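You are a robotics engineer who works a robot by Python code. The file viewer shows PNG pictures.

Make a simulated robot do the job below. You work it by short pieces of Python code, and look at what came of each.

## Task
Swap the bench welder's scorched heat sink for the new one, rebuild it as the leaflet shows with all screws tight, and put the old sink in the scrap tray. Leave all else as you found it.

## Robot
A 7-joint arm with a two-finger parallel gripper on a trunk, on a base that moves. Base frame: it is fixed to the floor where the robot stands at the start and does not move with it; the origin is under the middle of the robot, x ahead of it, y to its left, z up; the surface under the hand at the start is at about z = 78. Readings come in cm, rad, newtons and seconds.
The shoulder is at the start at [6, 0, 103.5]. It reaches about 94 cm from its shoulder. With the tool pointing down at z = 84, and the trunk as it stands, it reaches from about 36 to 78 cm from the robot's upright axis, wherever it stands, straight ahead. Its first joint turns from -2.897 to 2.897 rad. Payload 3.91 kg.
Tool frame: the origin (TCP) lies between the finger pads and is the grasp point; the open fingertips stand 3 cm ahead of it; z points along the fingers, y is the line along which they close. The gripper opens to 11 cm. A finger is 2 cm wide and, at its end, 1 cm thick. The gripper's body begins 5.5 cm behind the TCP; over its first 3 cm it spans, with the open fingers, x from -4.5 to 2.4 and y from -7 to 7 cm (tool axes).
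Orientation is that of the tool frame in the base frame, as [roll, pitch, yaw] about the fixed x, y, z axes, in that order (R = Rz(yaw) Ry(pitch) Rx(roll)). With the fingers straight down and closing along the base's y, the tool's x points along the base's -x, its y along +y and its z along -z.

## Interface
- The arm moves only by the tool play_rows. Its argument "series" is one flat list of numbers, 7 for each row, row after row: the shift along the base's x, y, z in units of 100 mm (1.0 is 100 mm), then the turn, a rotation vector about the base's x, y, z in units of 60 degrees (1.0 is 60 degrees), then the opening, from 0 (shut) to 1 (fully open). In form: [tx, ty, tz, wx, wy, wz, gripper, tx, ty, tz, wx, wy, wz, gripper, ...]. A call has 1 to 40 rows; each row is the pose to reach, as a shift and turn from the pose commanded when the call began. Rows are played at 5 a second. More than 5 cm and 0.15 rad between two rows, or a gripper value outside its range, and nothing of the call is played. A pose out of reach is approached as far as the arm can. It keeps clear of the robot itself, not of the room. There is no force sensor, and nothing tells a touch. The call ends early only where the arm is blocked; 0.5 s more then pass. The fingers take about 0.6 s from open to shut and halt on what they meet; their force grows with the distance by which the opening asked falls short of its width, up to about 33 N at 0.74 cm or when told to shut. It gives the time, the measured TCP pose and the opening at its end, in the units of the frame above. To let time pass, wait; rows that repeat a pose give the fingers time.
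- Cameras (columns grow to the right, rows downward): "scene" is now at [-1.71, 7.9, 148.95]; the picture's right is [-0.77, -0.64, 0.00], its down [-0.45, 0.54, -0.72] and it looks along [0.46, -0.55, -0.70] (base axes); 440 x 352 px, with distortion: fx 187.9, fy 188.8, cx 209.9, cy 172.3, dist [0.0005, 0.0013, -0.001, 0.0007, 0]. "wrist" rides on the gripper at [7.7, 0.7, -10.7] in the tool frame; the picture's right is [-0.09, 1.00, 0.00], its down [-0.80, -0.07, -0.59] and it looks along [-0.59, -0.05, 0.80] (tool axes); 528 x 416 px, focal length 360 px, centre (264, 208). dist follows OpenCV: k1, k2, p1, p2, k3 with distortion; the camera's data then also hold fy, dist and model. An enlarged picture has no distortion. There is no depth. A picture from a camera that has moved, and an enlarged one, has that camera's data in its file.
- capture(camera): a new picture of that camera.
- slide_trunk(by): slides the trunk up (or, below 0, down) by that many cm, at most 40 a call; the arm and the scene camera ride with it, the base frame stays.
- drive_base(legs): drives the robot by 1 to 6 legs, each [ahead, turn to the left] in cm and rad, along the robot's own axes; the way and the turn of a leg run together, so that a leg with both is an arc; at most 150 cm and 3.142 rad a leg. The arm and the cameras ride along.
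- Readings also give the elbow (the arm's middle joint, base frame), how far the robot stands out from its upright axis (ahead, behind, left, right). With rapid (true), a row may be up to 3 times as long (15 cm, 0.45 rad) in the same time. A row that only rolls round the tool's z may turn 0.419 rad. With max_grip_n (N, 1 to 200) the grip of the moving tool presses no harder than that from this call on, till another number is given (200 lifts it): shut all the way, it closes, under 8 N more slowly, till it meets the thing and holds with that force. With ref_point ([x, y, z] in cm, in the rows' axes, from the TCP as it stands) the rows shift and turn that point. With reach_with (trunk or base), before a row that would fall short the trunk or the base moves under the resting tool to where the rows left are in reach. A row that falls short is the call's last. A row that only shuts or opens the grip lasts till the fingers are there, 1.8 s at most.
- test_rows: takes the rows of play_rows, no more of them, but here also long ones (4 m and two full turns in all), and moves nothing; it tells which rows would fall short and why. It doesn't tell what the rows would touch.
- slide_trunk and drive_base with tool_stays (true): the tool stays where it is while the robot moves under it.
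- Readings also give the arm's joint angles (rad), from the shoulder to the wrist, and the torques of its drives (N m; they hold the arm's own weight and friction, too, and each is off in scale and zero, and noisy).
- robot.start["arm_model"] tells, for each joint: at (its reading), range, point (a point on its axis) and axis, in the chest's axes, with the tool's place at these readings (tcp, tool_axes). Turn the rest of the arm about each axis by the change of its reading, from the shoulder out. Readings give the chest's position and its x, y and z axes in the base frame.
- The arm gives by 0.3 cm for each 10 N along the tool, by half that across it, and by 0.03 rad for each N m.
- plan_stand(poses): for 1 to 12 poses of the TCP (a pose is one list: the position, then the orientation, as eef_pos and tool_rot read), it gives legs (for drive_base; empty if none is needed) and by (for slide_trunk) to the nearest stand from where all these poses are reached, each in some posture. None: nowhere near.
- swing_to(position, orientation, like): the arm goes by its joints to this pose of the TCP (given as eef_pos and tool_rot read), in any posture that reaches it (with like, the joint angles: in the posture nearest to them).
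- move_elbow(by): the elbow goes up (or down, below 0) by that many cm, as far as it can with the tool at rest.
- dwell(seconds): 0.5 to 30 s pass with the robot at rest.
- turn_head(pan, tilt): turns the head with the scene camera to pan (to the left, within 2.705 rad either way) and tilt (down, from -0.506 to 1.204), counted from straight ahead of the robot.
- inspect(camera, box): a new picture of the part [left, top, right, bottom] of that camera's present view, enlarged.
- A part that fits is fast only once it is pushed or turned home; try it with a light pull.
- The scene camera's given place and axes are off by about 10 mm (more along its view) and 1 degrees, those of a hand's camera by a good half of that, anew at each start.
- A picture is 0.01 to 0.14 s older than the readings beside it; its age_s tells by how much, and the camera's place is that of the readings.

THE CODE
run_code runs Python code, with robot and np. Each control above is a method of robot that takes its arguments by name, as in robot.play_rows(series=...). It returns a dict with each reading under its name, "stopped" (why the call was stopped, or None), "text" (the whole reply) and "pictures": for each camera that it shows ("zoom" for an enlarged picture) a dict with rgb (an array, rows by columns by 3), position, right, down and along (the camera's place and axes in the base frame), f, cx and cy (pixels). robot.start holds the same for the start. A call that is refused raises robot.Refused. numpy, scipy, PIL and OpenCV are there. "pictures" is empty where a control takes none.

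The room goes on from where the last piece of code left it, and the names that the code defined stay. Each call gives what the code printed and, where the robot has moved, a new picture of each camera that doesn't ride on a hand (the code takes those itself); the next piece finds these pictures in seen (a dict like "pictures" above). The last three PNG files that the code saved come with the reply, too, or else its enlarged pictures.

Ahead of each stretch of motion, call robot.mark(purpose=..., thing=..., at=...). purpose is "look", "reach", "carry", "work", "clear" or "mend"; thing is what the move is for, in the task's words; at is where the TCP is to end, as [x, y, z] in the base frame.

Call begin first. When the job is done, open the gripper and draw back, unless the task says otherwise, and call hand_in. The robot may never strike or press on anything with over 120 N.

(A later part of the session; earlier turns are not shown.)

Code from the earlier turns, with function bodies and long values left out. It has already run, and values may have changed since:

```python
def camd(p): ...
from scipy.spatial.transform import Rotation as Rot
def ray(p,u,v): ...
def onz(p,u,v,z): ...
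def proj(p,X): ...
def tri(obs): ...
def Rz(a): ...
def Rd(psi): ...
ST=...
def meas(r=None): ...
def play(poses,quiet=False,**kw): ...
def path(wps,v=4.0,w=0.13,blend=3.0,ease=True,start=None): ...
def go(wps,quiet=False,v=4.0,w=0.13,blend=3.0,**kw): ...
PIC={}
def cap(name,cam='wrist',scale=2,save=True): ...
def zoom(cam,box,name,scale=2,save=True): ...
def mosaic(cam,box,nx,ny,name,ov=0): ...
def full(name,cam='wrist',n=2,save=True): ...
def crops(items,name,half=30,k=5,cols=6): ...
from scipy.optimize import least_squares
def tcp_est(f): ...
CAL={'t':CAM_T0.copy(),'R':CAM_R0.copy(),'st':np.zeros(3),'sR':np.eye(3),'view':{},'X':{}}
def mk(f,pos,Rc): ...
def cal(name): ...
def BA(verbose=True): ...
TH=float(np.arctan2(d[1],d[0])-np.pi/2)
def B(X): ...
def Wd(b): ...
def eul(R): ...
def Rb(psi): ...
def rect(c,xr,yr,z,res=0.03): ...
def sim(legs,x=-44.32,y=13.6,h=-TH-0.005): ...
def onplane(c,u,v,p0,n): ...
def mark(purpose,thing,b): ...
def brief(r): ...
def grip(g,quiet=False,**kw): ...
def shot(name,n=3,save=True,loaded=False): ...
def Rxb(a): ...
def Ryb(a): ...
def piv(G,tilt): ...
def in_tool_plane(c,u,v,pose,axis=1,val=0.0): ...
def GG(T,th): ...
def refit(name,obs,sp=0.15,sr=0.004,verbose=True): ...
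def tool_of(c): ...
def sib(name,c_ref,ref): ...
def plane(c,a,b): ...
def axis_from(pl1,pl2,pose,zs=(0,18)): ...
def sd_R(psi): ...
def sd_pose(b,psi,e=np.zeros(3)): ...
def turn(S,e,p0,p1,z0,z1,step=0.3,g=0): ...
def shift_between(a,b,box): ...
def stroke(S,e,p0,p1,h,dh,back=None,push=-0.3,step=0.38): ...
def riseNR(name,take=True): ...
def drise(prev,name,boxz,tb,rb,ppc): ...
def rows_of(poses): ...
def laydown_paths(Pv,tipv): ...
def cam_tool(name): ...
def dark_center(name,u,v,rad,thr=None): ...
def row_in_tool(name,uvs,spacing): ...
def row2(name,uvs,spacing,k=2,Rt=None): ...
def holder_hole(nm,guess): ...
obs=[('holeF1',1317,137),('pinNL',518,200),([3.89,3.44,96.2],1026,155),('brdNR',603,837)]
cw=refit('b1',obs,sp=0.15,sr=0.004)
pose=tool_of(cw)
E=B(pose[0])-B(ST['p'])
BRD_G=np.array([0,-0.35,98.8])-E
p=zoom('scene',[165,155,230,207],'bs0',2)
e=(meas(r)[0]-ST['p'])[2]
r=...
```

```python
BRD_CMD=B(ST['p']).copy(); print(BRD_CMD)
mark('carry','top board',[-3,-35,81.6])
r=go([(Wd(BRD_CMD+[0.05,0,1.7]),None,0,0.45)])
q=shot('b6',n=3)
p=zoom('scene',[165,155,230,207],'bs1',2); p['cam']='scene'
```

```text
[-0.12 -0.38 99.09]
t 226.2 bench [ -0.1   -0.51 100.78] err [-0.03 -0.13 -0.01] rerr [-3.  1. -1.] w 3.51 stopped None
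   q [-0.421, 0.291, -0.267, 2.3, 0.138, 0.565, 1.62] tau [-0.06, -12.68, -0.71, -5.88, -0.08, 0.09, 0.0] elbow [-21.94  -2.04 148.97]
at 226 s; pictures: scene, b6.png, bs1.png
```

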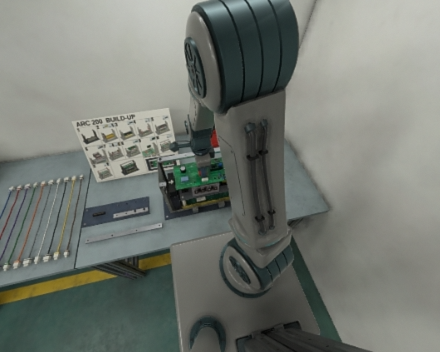

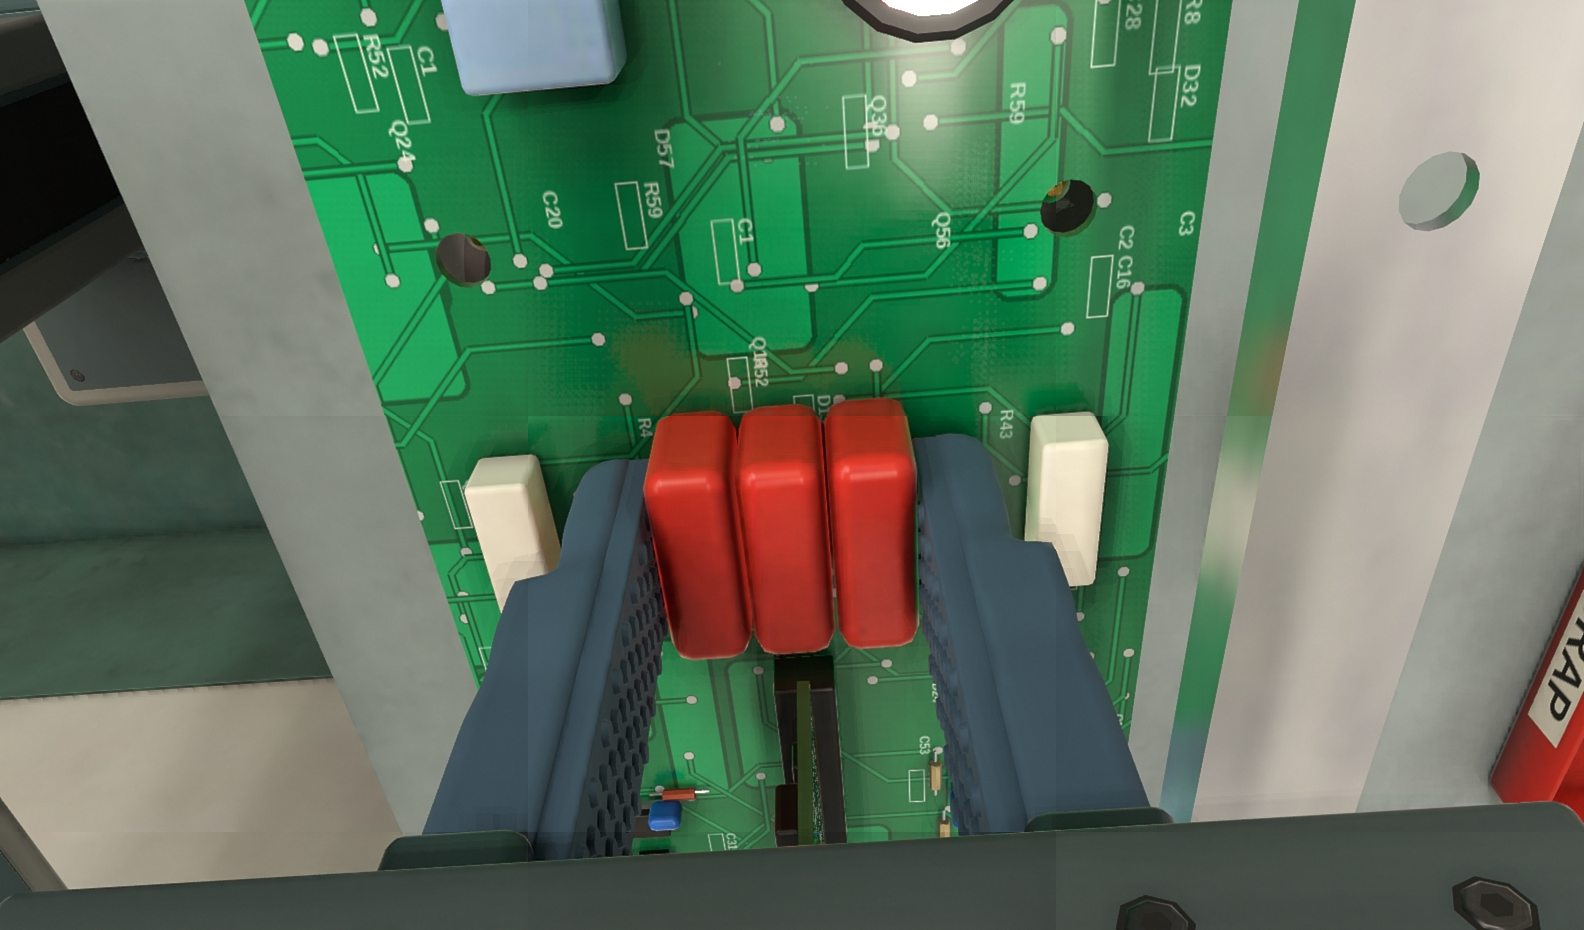

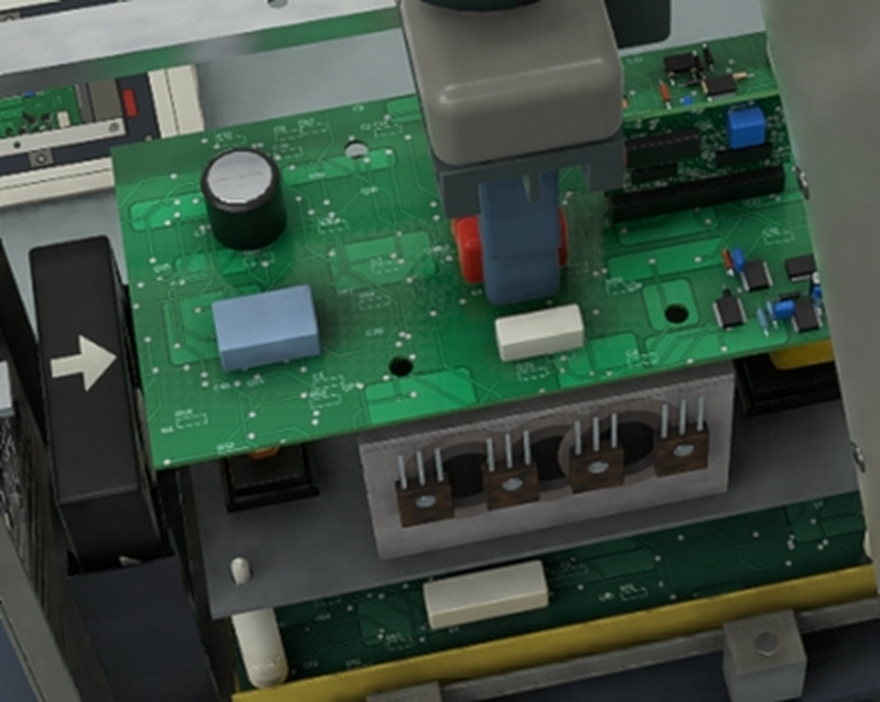

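```python
BRD_P=np.array([-3,-35,81.6])
r=go([(Wd([-3,-0.45,101.5]),None,0,1.5),(Wd([-3.1,-0.45,111]),None,0,2.8),(Wd([-3,-35,111]),None,0),(Wd(BRD_P+[0,0,2]),None,0,3.5),(Wd(BRD_P+[0,0,0.4]),None,0,0.8)],blend=3)
q=shot('b7',n=2)
p=zoom('scene',[155,140,255,220],'in0',2.5); p['cam']='scene'
```

```text
t 231.7 bench [ -2.96 -35.11  81.88] err [ 0.04 -0.11 -0.12] rerr [-3.  1. -1.] w 3.51 stopped None
   q [0.527, 0.871, -0.223, 2.053, 0.642, 0.284, 0.276] tau [0.55, -20.03, -1.18, -3.11, -0.01, 0.03, -0.04] elbow [ -8.88 -23.25 135.16]
at 232 s; pictures: scene, b7.png, in0.png
```

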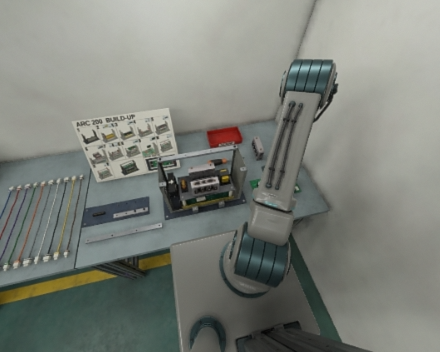

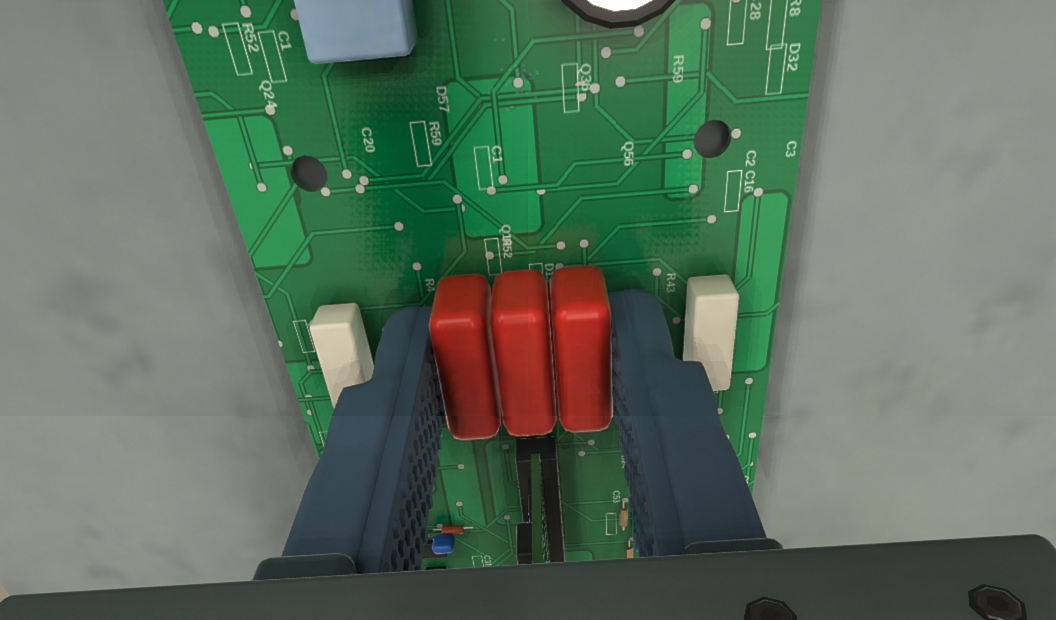

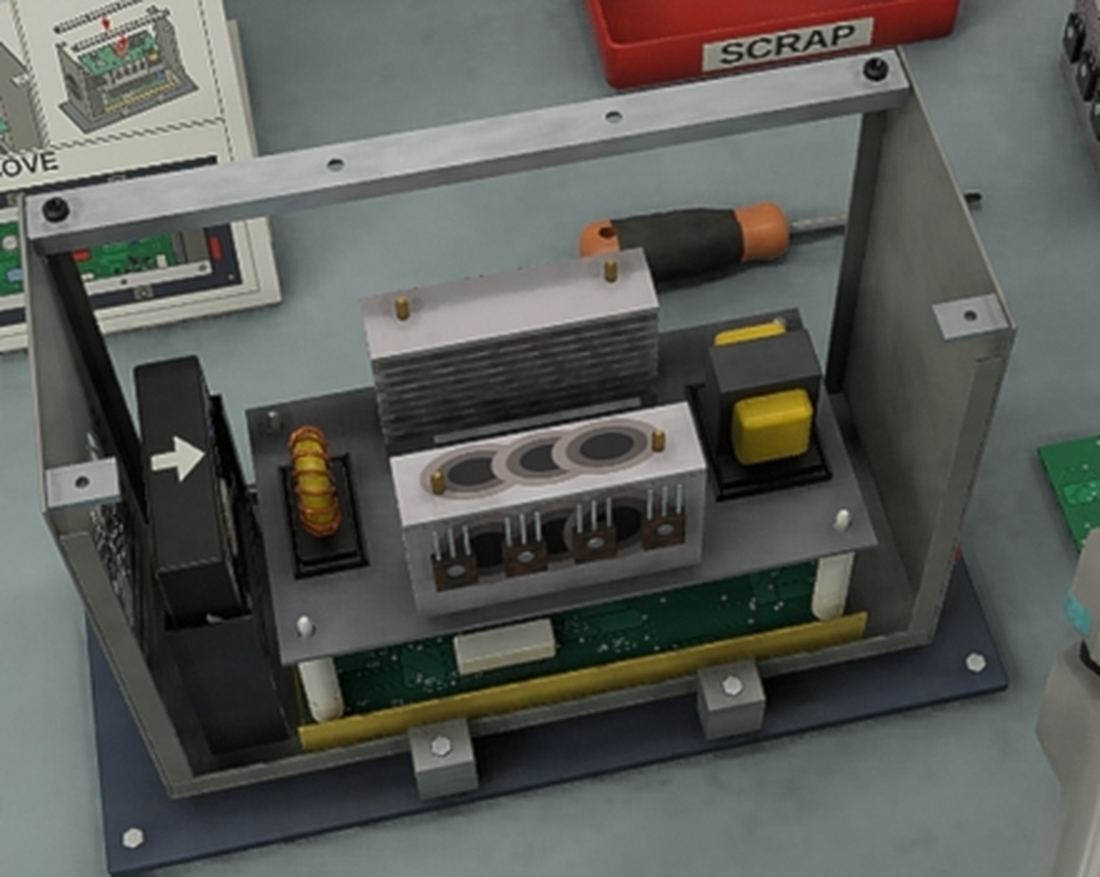

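```python
r=play([(Wd(BRD_P+[0,0,z]),ST['R'],0) for z in (0.2,0.02)])
mark('clear','top board',BRD_P+[0,0,8])
r=play([(Wd(BRD_P+[0,0,z]),ST['R'],g) for z,g in ((0.02,0.31),(0.05,0.36),(0.15,0.365),(1.2,0.365),(3.0,0.365),(5.0,0.37))],quiet=True)
q=shot('b8',n=2)
SNK=np.array([-3.7,-0.55,96.0])
mark('reach','scorched heat sink',SNK)
ps=path([(Wd([-3,-34,100]),Rb(-1.0),0.38),(Wd([-3.2,-27,110]),Rb(-0.1),0.39),(Wd([-3.7,-3,110]),Rb(1.3),0.4),(Wd(SNK+[0,0,5.5]),Rb(np.pi/2),0.4,2.5)],blend=4,w=0.14)
print(len(ps),robot.test_rows(series=rows_of(ps))['text'])
r=play(ps)
q=shot('k1',n=3)
```

```text
t 232.4 bench [ -3.08 -35.01  81.67] err [-0.08 -0.01  0.05] rerr [-3.  2. -1.] w 3.51 stopped None
   q [0.529, 0.878, -0.218, 2.051, 0.644, 0.278, 0.276] tau [0.59, -19.21, -1.21, -3.34, 0.0, 0.04, -0.05] elbow [ -8.77 -23.61 134.78]
26 every row is in reach
t 239.7 bench [ -3.72  -0.54 101.44] err [-0.02  0.01 -0.06] rerr [ 1.  3. -2.] w 4.29 stopped None
   q [-0.031, 0.201, 0.176, 2.402, -0.068, 0.546, -1.306] tau [0.29, -11.01, 0.4, -4.96, 0.06, -0.03, -0.04] elbow [-23.95  -5.95 149.83]
at 240 s; pictures: scene, b8.png, k1.png
```

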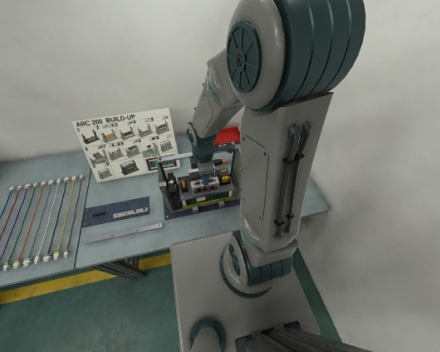

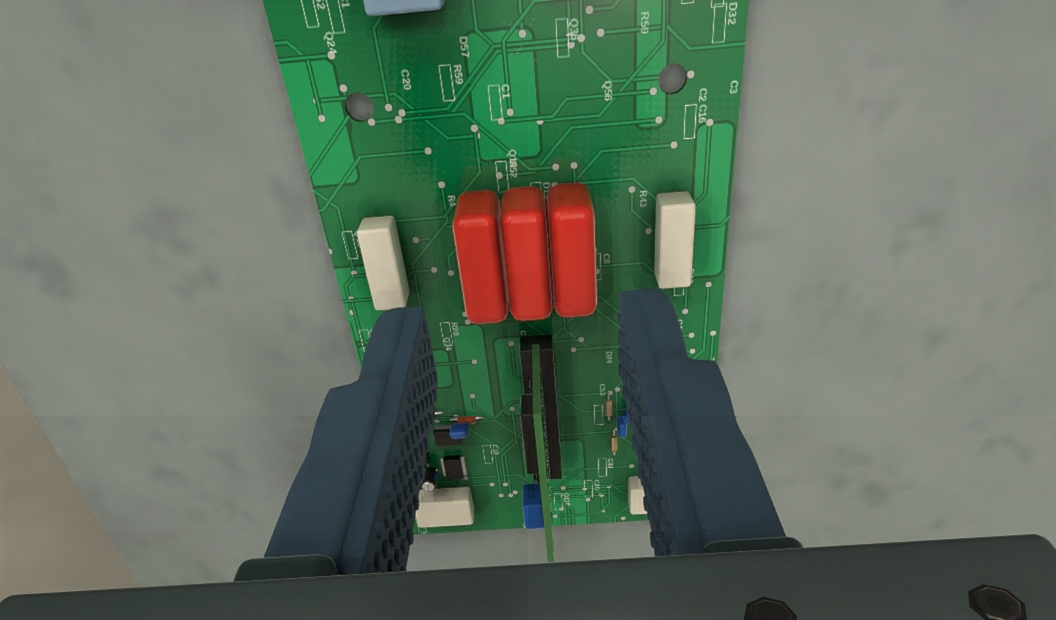

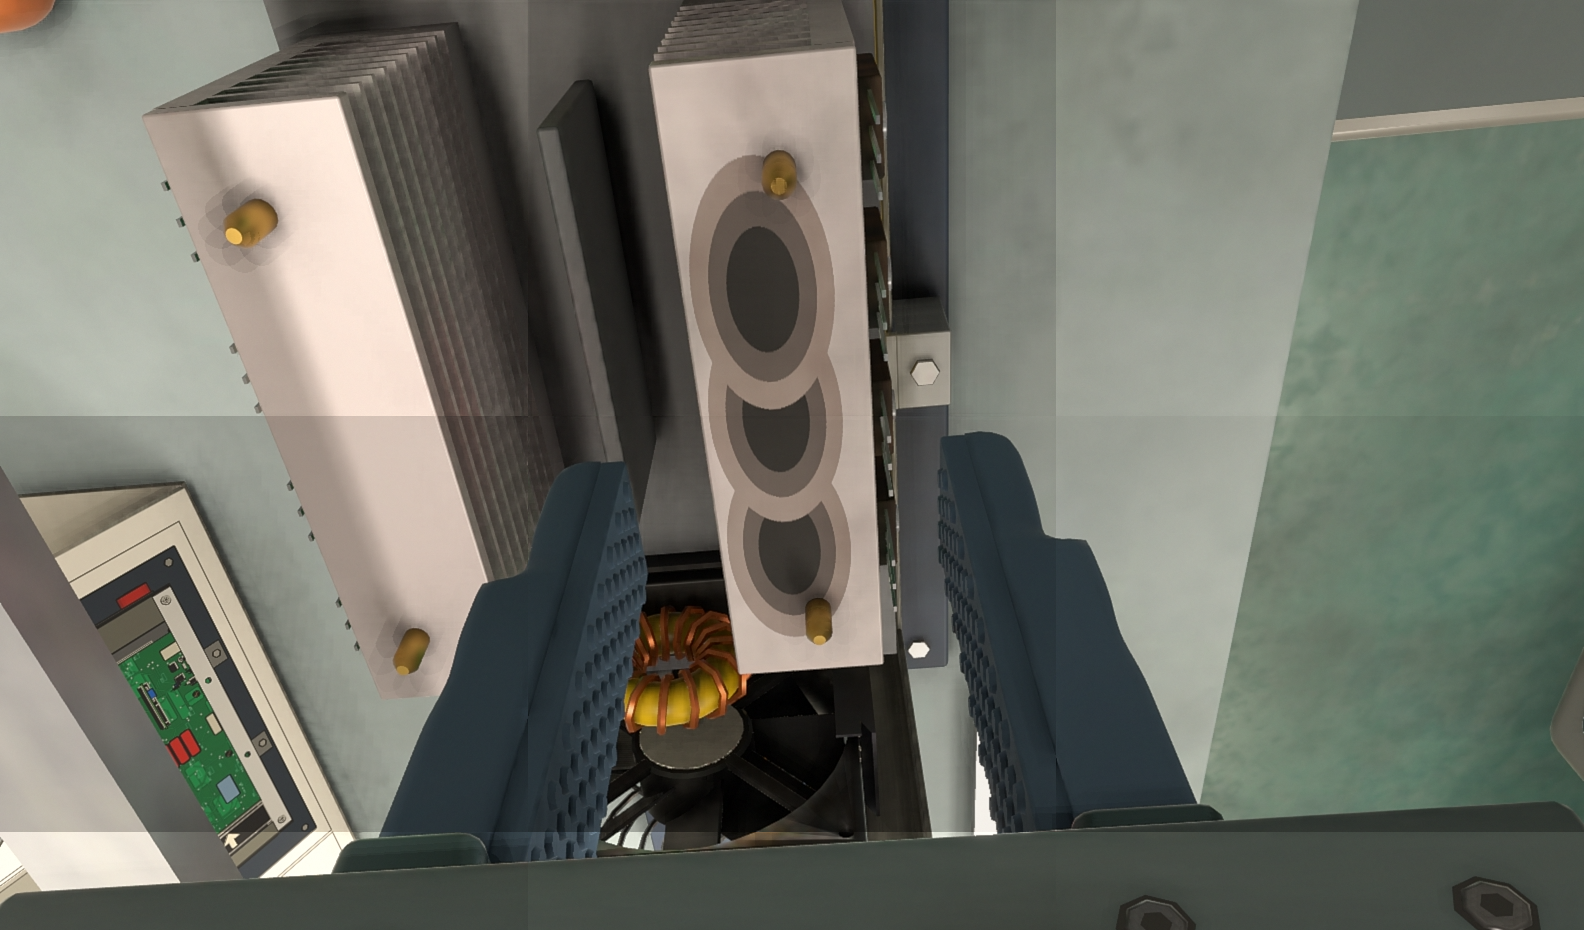

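```python
obs=[([3.9,-4.56,96.2],233,236),([3.89,3.44,96.2],402,670),('pinNR',779,186),('pinNL',819,639),('clampL',925,372),('boltNL',919,650)]
cw=refit('k1',obs,sp=0.15,sr=0.004); pose=tool_of(cw); E=B(pose[0])-B(ST['p']); print('E',E,Rot.from_matrix(pose[1]@ST['R'].T).as_rotvec()@Rz(TH)*1000)
for n,a in [('FR',(650,66)),('NR',(855,48)),('NL',(883,663)),('FL',(738,673)),('far sink NR',(340,98)),('far sink FR',(143,116))]: print(n,B(onz(cw,*a,95.25)))
CK1=cw
SNK_G=np.array([-3.65,-0.55,96.0])-E
r=go([(Wd(SNK_G),None,0.39,1.8)])
r=grip(0,max_grip_n=200)
q=shot('k2',n=3)
p=zoom('scene',[180,165,230,205],'ks0',2.5); p['cam']='scene'
```

```text
k1 refit [ 0.06 -0.11 -0.06] [ 3.   4.7 -2.8] res [2.  1.1 2.4 1.9 1.7 1.8]
E [ 0.04 -0.09 -0.12] [ 0.62  7.6  -3.47]
FR [-2.28 -6.02 95.25]
NR [-5.13 -5.99 95.25]
NL [-5.1   4.93 95.25]
FL [-2.21  4.91 95.25]
far sink NR [ 2.13 -6.01 95.25]
far sink FR [ 4.98 -6.04 95.25]
t 241.1 bench [-3.76 -0.51 96.16] err [-0.08 -0.05  0.04] rerr [ 1.  3. -4.] w 4.29 stopped None
   q [-0.07, 0.351, 0.141, 2.431, -0.133, 0.37, -1.241] tau [-0.16, -12.67, 0.41, -3.65, -0.1, -0.01, -0.01] elbow [-18.96  -5.08 147.77]
t 242.0 bench [-3.82 -0.61 96.03] err [-0.13 -0.15 -0.09] rerr [ 0.  3. -2.] w 3.36 stopped None
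   q [-0.07, 0.347, 0.141, 2.435, -0.134, 0.37, -1.239] tau [0.09, -12.41, 0.18, -5.45, -0.2, -0.65, 0.04] elbow [-19.18  -5.35 147.85]
at 242 s; pictures: scene, k2.png, ks0.png
```

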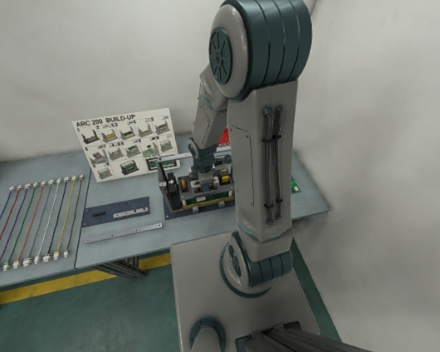

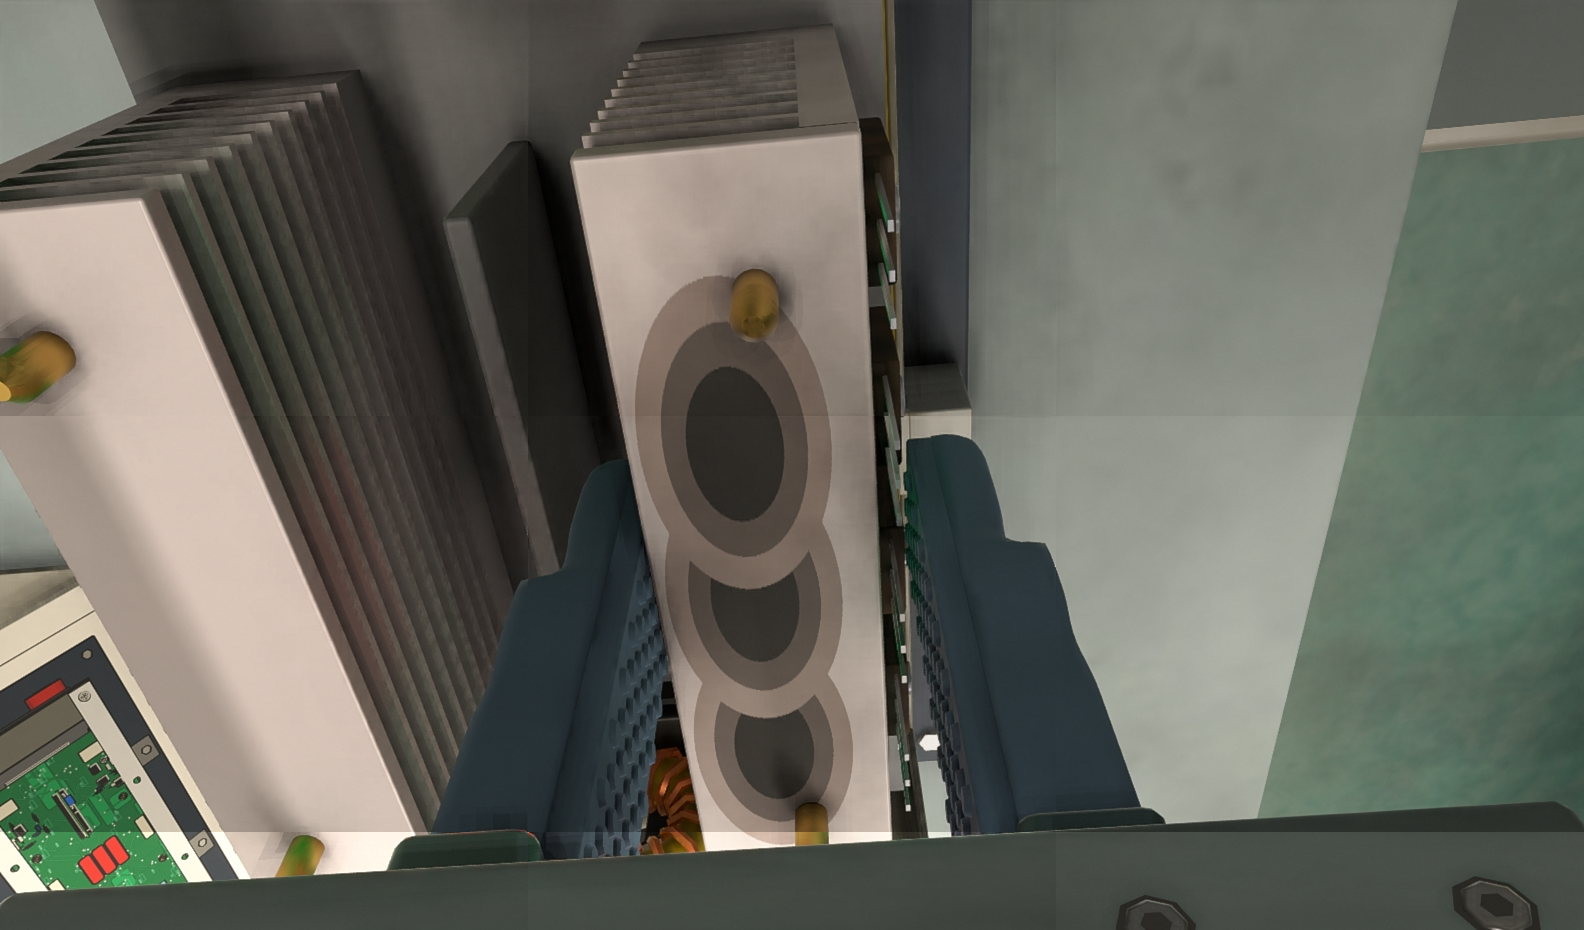

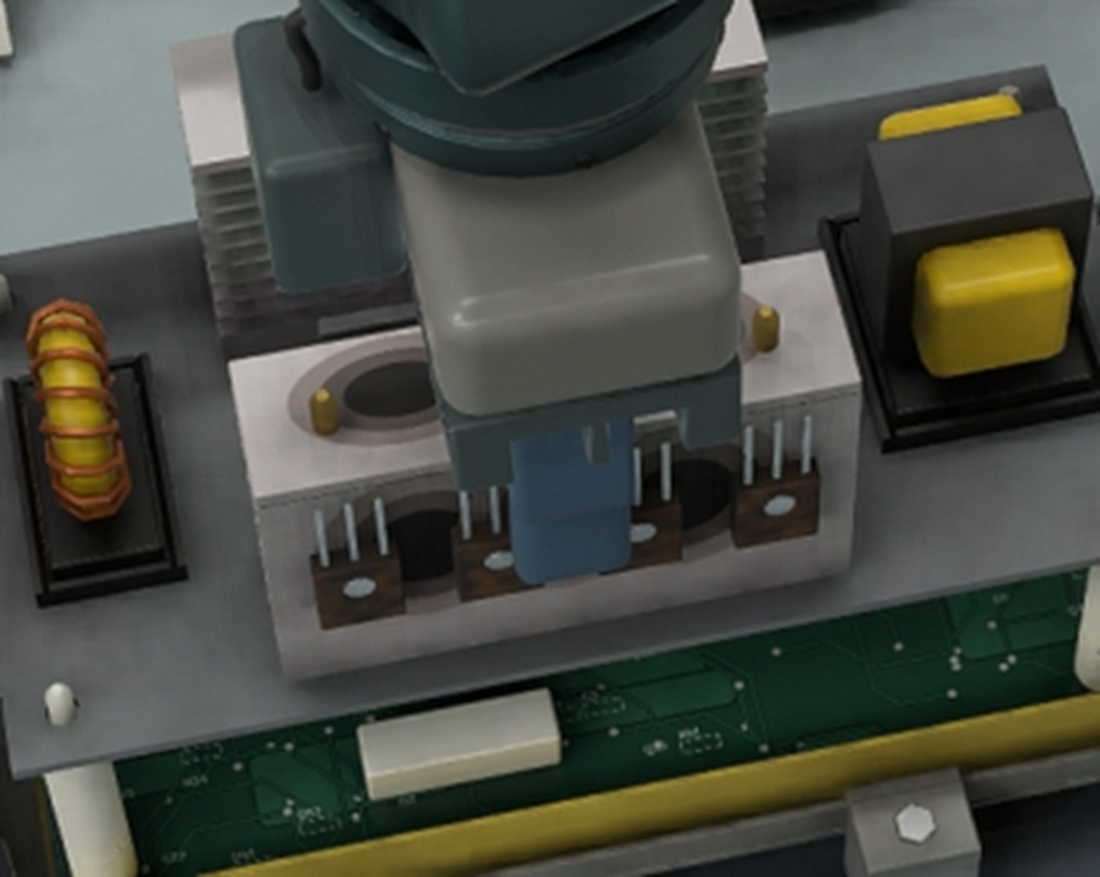

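```python
b0=B(ST['p'])+[-0.2,0,0]; SNK_CMD=b0.copy()
mark('carry','scorched heat sink',[9,-33,85.3])
r=go([(Wd(b0+[0,0,0.1]),None,0,0.3),(Wd(b0+[0,0,1.5]),None,0,0.5),(Wd(b0+[0,0,3.5]),None,0,1.2)],blend=0)
q=shot('k3',n=3)
p=zoom('scene',[180,165,230,205],'ks1',2.5); p['cam']='scene'
```

```text
t 243.9 bench [-3.97 -0.38 99.86] err [-0.09  0.08  0.24] rerr [-3. -4. -4.] w 3.36 stopped None
   q [-0.042, 0.241, 0.173, 2.424, -0.096, 0.478, -1.271] tau [-0.2, -11.7, 0.45, -5.27, -0.07, -0.08, 0.01] elbow [-22.76  -5.75 149.36]
at 244 s; pictures: scene, k3.png, ks1.png
```

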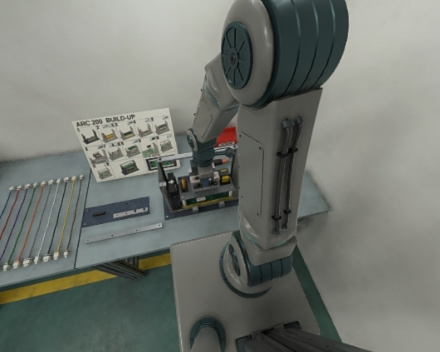

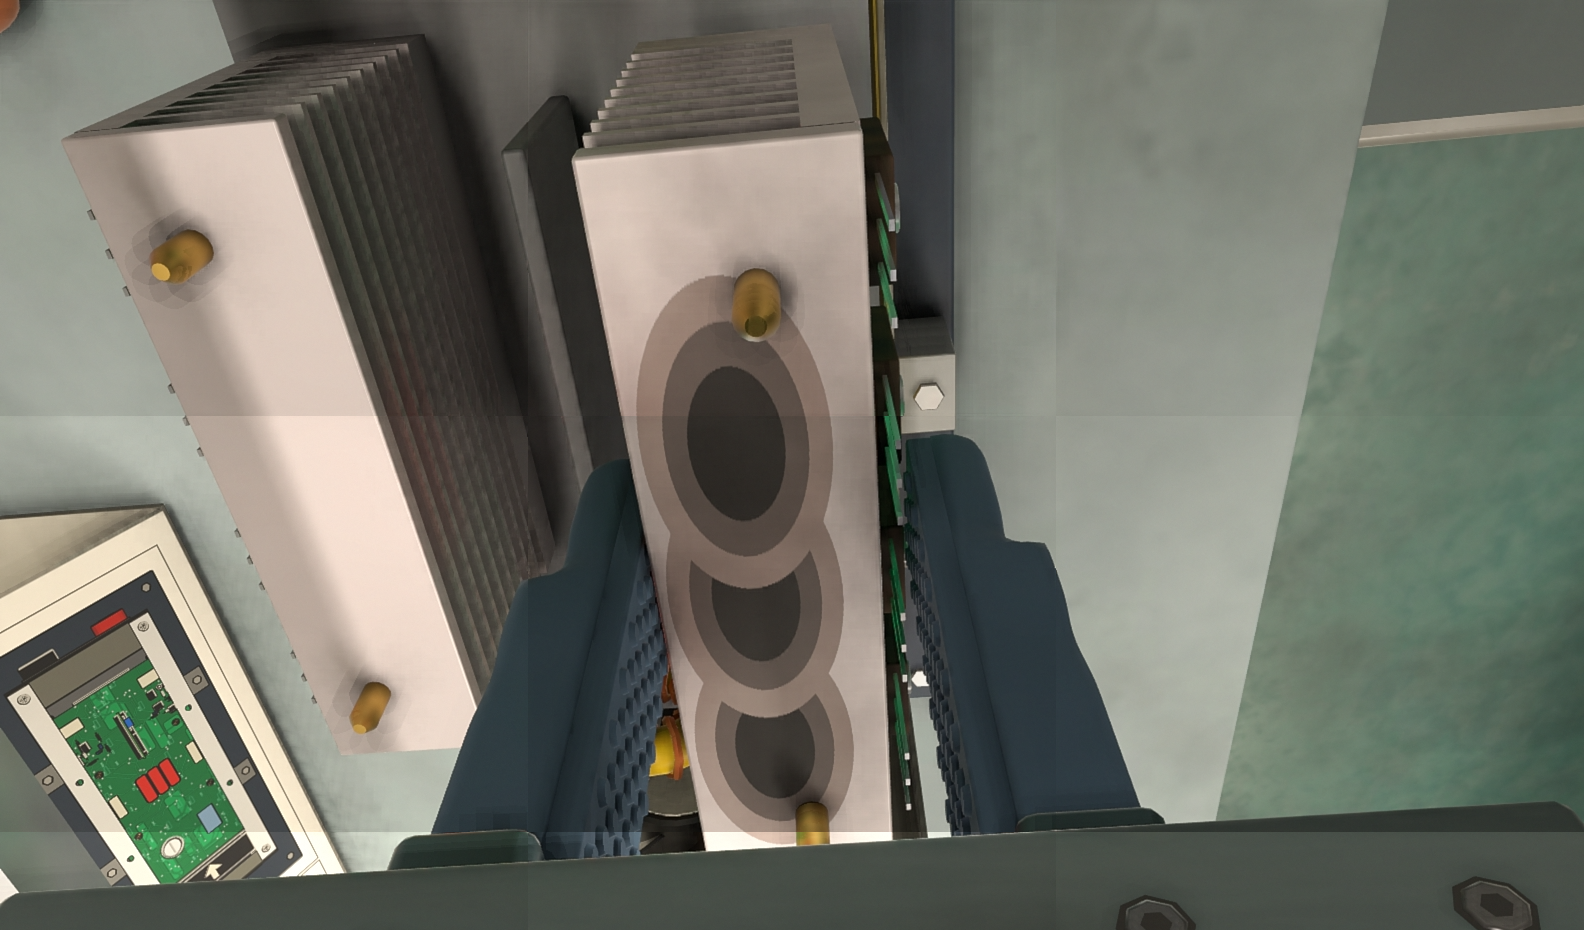

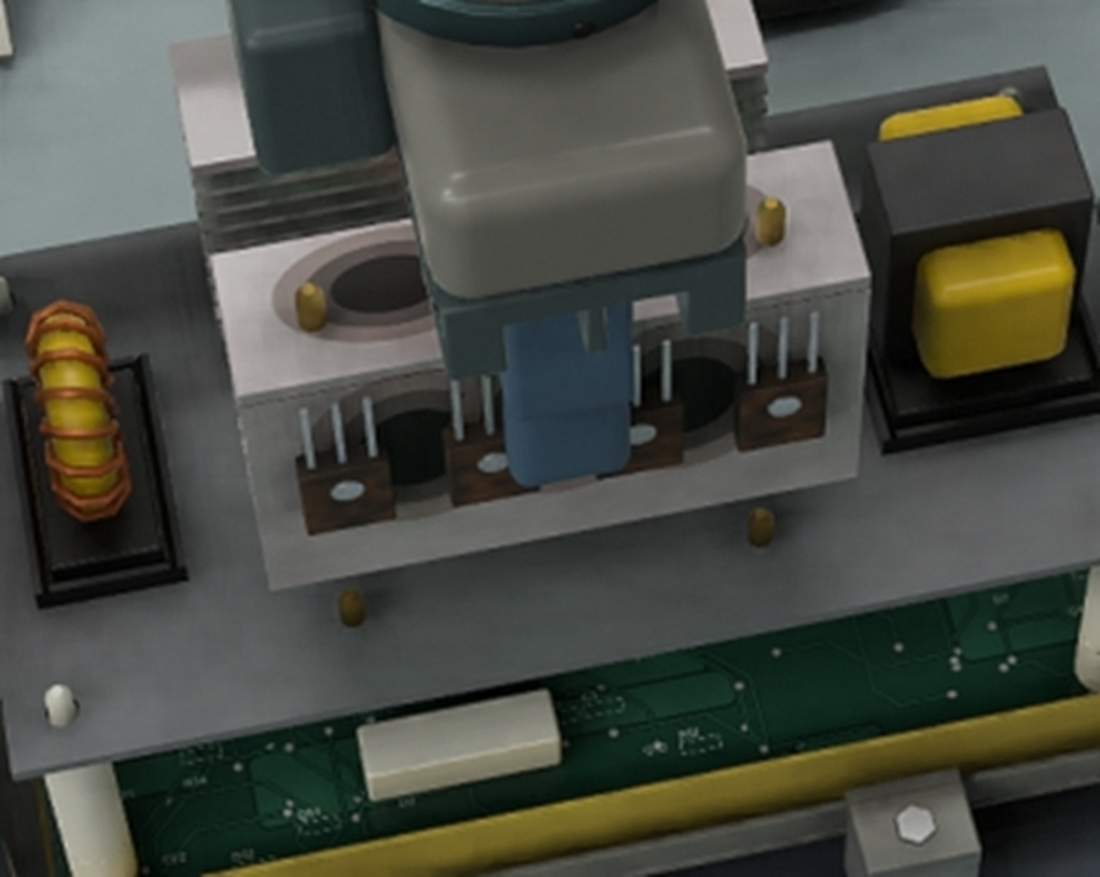

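```python
OLD_P=np.array([8.6,-33.5,85.45])
r=go([(Wd([-3.9,-0.6,114]),None,0,3.2),(Wd([8.6,-33.5,114]),None,0),(Wd(OLD_P+[0,0,2]),None,0,3.5),(Wd(OLD_P),None,0,0.7)],blend=5)
q=shot('k4',n=2)
p=zoom('scene',[180,165,230,205],'ks2',2.5); p['cam']='scene'
```

```text
t 249.2 bench [  8.57 -33.43  85.87] err [-0.03  0.07  0.42] rerr [-2.  4.  0.] w 2.86 stopped None
   q [0.483, 0.869, -0.08, 1.775, 0.122, 0.506, -2.21] tau [0.67, -17.48, -1.54, -4.84, -0.31, -0.51, 0.01] elbow [ -7.85 -21.65 135.39]
at 249 s; pictures: scene, k4.png, ks2.png
```

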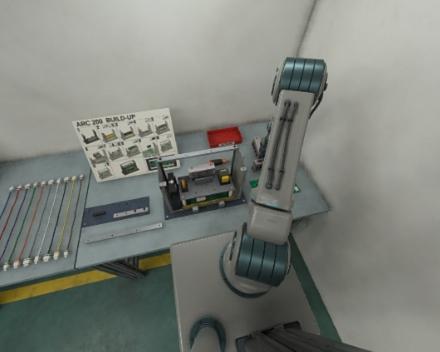

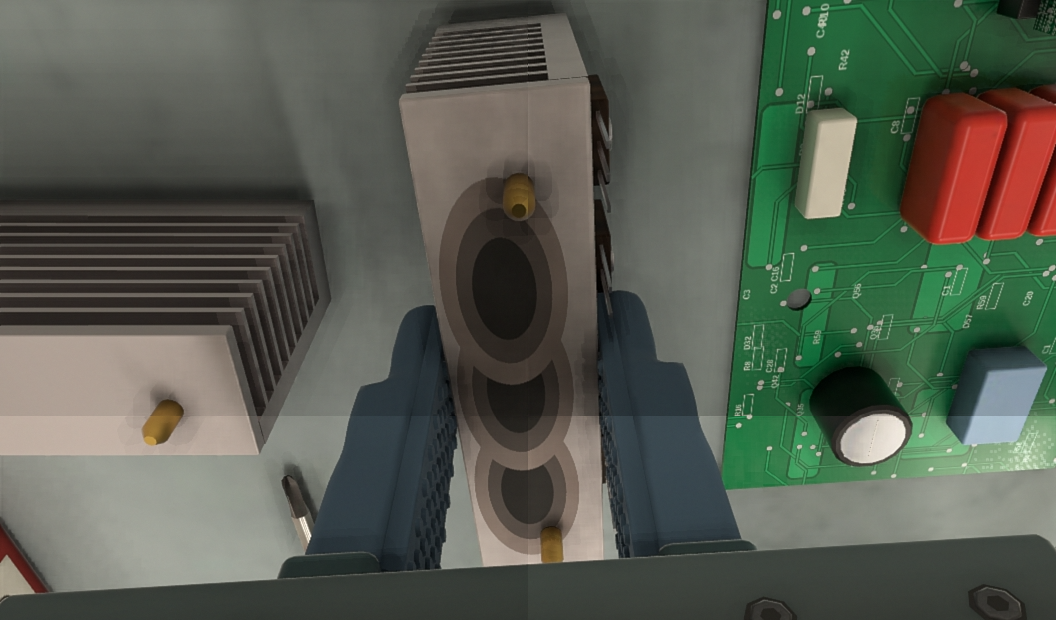

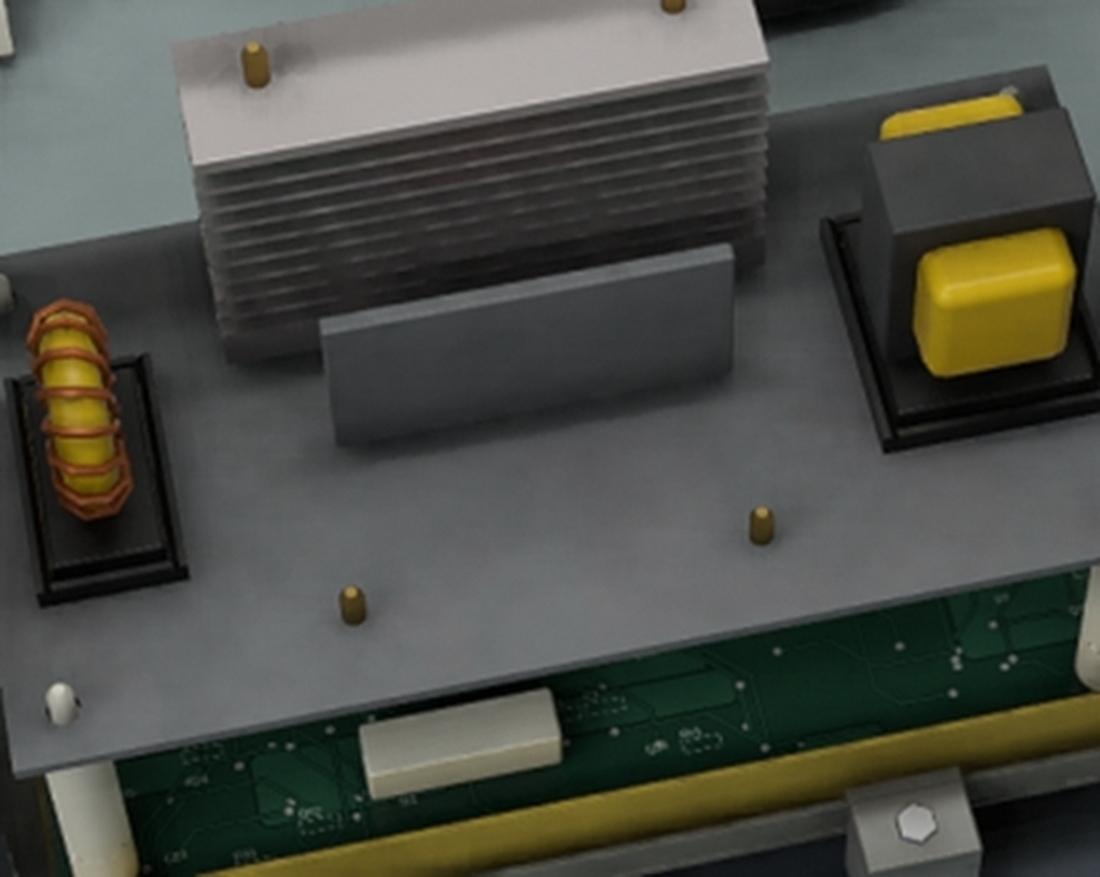

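```python
mark('clear','scorched heat sink',OLD_P+[0,0,5])
r=play([(Wd(OLD_P+[0,0,z]),ST['R'],g) for z,g in ((0.3,0.0),(0.4,0.26),(0.45,0.32),(0.5,0.39),(1.5,0.4),(3.2,0.4),(5,0.4))],quiet=True)
q=shot('k5',n=2)
NEW=np.array([19.56,-34.29,86.0]); NPSI=-0.091
mark('reach','new heat sink',NEW)
ps=path([(Wd([12,-34,92.5]),Rb(1.0),0.4),(Wd(NEW+[0,0,5.3]),Rb(NPSI),0.4)],blend=3,w=0.14)
print(len(ps),robot.test_rows(series=rows_of(ps))['text'])
r=play(ps)
q=shot('n1',n=3)
```

```text
14 every row is in reach
t 254.6 bench [ 19.68 -34.41  91.21] err [ 0.12 -0.12 -0.09] rerr [ 0. -2. -1.] w 4.38 stopped None
   q [0.173, 1.011, -0.497, 1.361, 0.545, 0.906, -0.716] tau [0.71, -23.31, -3.29, -6.08, 0.0, -0.03, -0.06] elbow [ -2.37 -14.19 130.87]
at 255 s; pictures: scene, k5.png, n1.png
```

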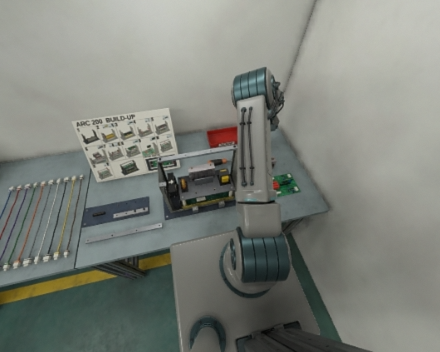

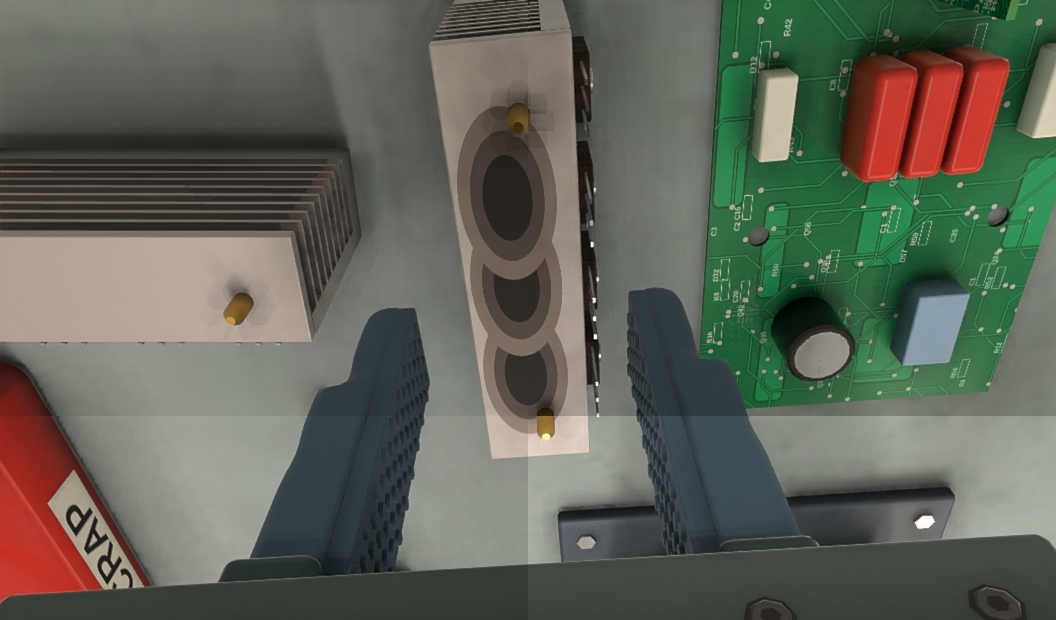

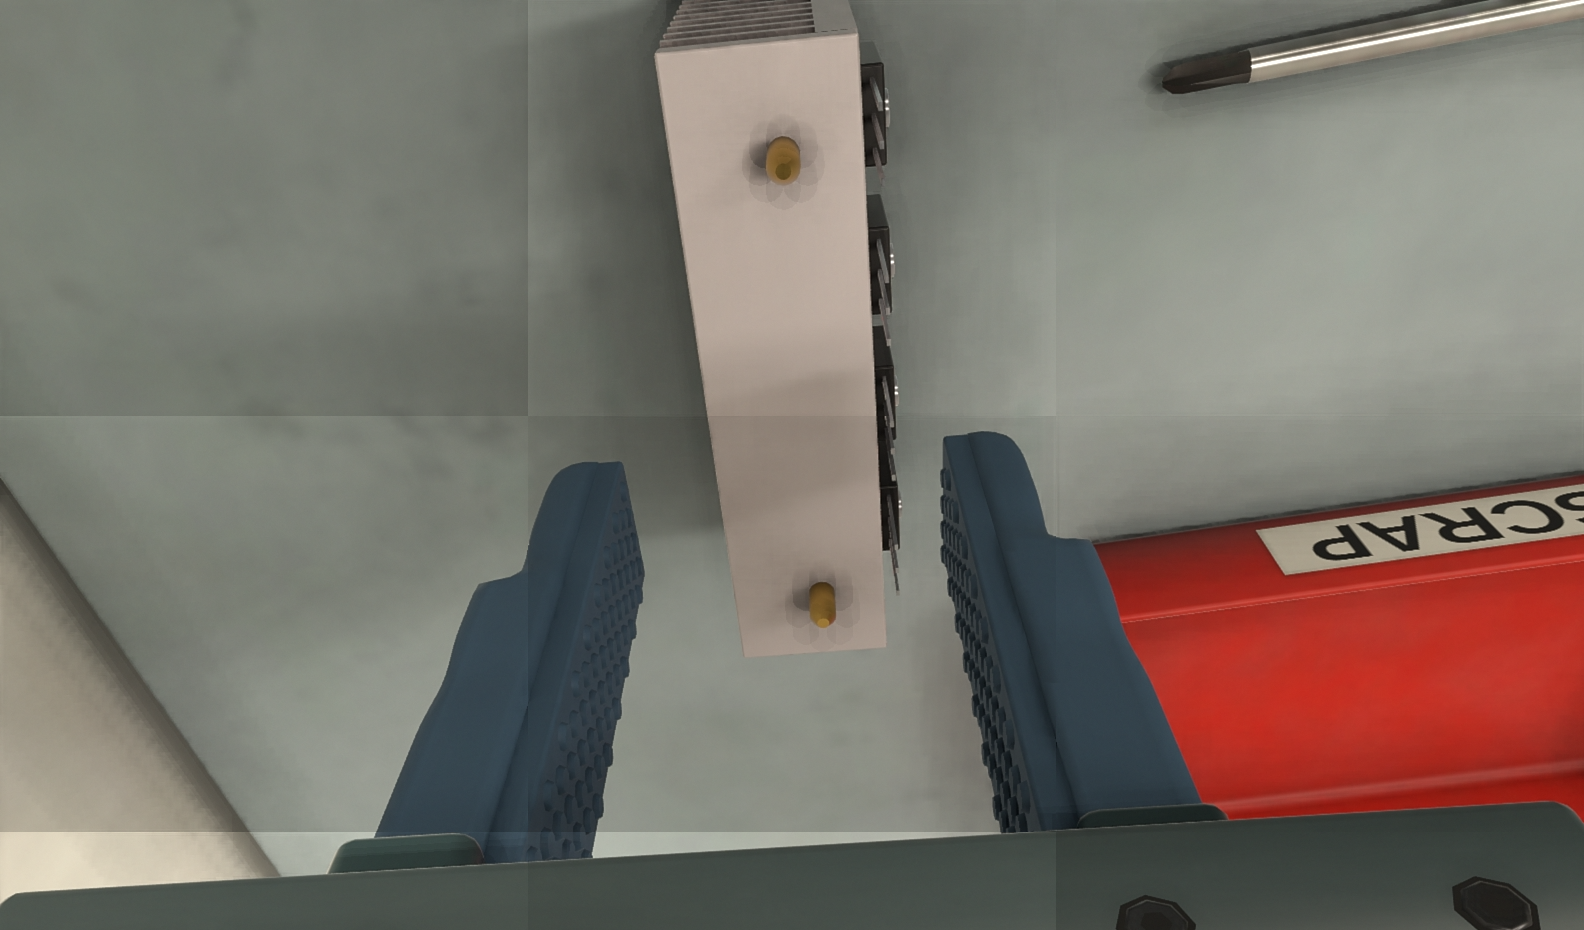

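```python
SM={k:onz(CK1,*a,95.25) for k,a in {'FR':(650,66),'NR':(855,48),'NL':(883,663),'FL':(738,673)}.items()}
SM['pR']=onz(CK1,779,186,96.2); SM['pL']=onz(CK1,819,639,96.2)
def virt(name,pts,guess,sr=0.006):
    """tool pose at which the pictured part would sit at its model place; pts: [(world xyz,u,v)]"""
    f=PIC[name]; P=np.array([p[0] for p in pts]); uv=np.array([p[1:] for p in pts],float)
    def m(x):
        R=Rot.from_rotvec(x[3:]).as_matrix()@guess[1]; p=guess[0]+x[:3]; return p,R
    def res(x):
        p,R=m(x); return np.concatenate([((proj(mk(f,p+R@CAL['t'],R@CAL['R']),P)-uv)/1.0).ravel(),x[3:5]/sr,x[5:]/0.05,x[:3]/3])
    s=least_squares(res,np.zeros(6)); p,R=m(s.x)
    print(name,'virtual tool',B(p),'rot',np.round(s.x[3:]@Rz(TH)*1000,1),'res',np.round(np.linalg.norm(s.fun[:2*len(P)].reshape(-1,2),axis=1),1)); return p,R
pv,Rv=virt('n1',[(SM['FR'],655,53),(SM['NR'],858,34),(SM['NL'],886,646),(SM['FL'],744,657),(SM['pR'],783,172),(SM['pL'],823,623)],(Wd([-3.7,-0.55,102]),Rb(np.pi/2)),sr=0.004)
want=Wd([-3.68,-0.55,96.7]); dt=Rv.T@(want-pv); print('move in tool',dt)
tp=ST['p']+ST['R']@dt; print(B(tp))
r=go([(tp,None,0.38,1.8)])
r=grip(0)
q=shot('n2',n=3)
```

```text
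n1 virtual tool [ -3.62  -0.55 101.73] rot [ 3.5  1.  -7.7] res [0.5 0.6 1.3 0.7 0.8 0.7]
move in tool [0.01 0.05 5.03]
[ 19.55 -34.24  86.27]
t 256.1 bench [ 19.52 -34.44  86.34] err [-0.03 -0.2   0.07] rerr [ 2. -1.  1.] w 4.21 stopped None
   q [0.195, 1.093, -0.459, 1.346, 0.564, 0.834, -0.728] tau [0.62, -24.06, -3.25, -6.5, 0.02, 0.0, 0.01] elbow [ -1.2  -15.45 128.12]
t 256.6 bench [ 19.54 -34.42  86.38] err [-0.01 -0.18  0.11] rerr [ 0. -1.  1.] w 2.86 stopped None
   q [0.195, 1.093, -0.459, 1.344, 0.562, 0.834, -0.726] tau [0.2, -23.66, -3.32, -6.04, -0.03, 0.03, -0.04] elbow [ -1.03 -15.36 127.87]
at 257 s; pictures: scene, n2.png
```

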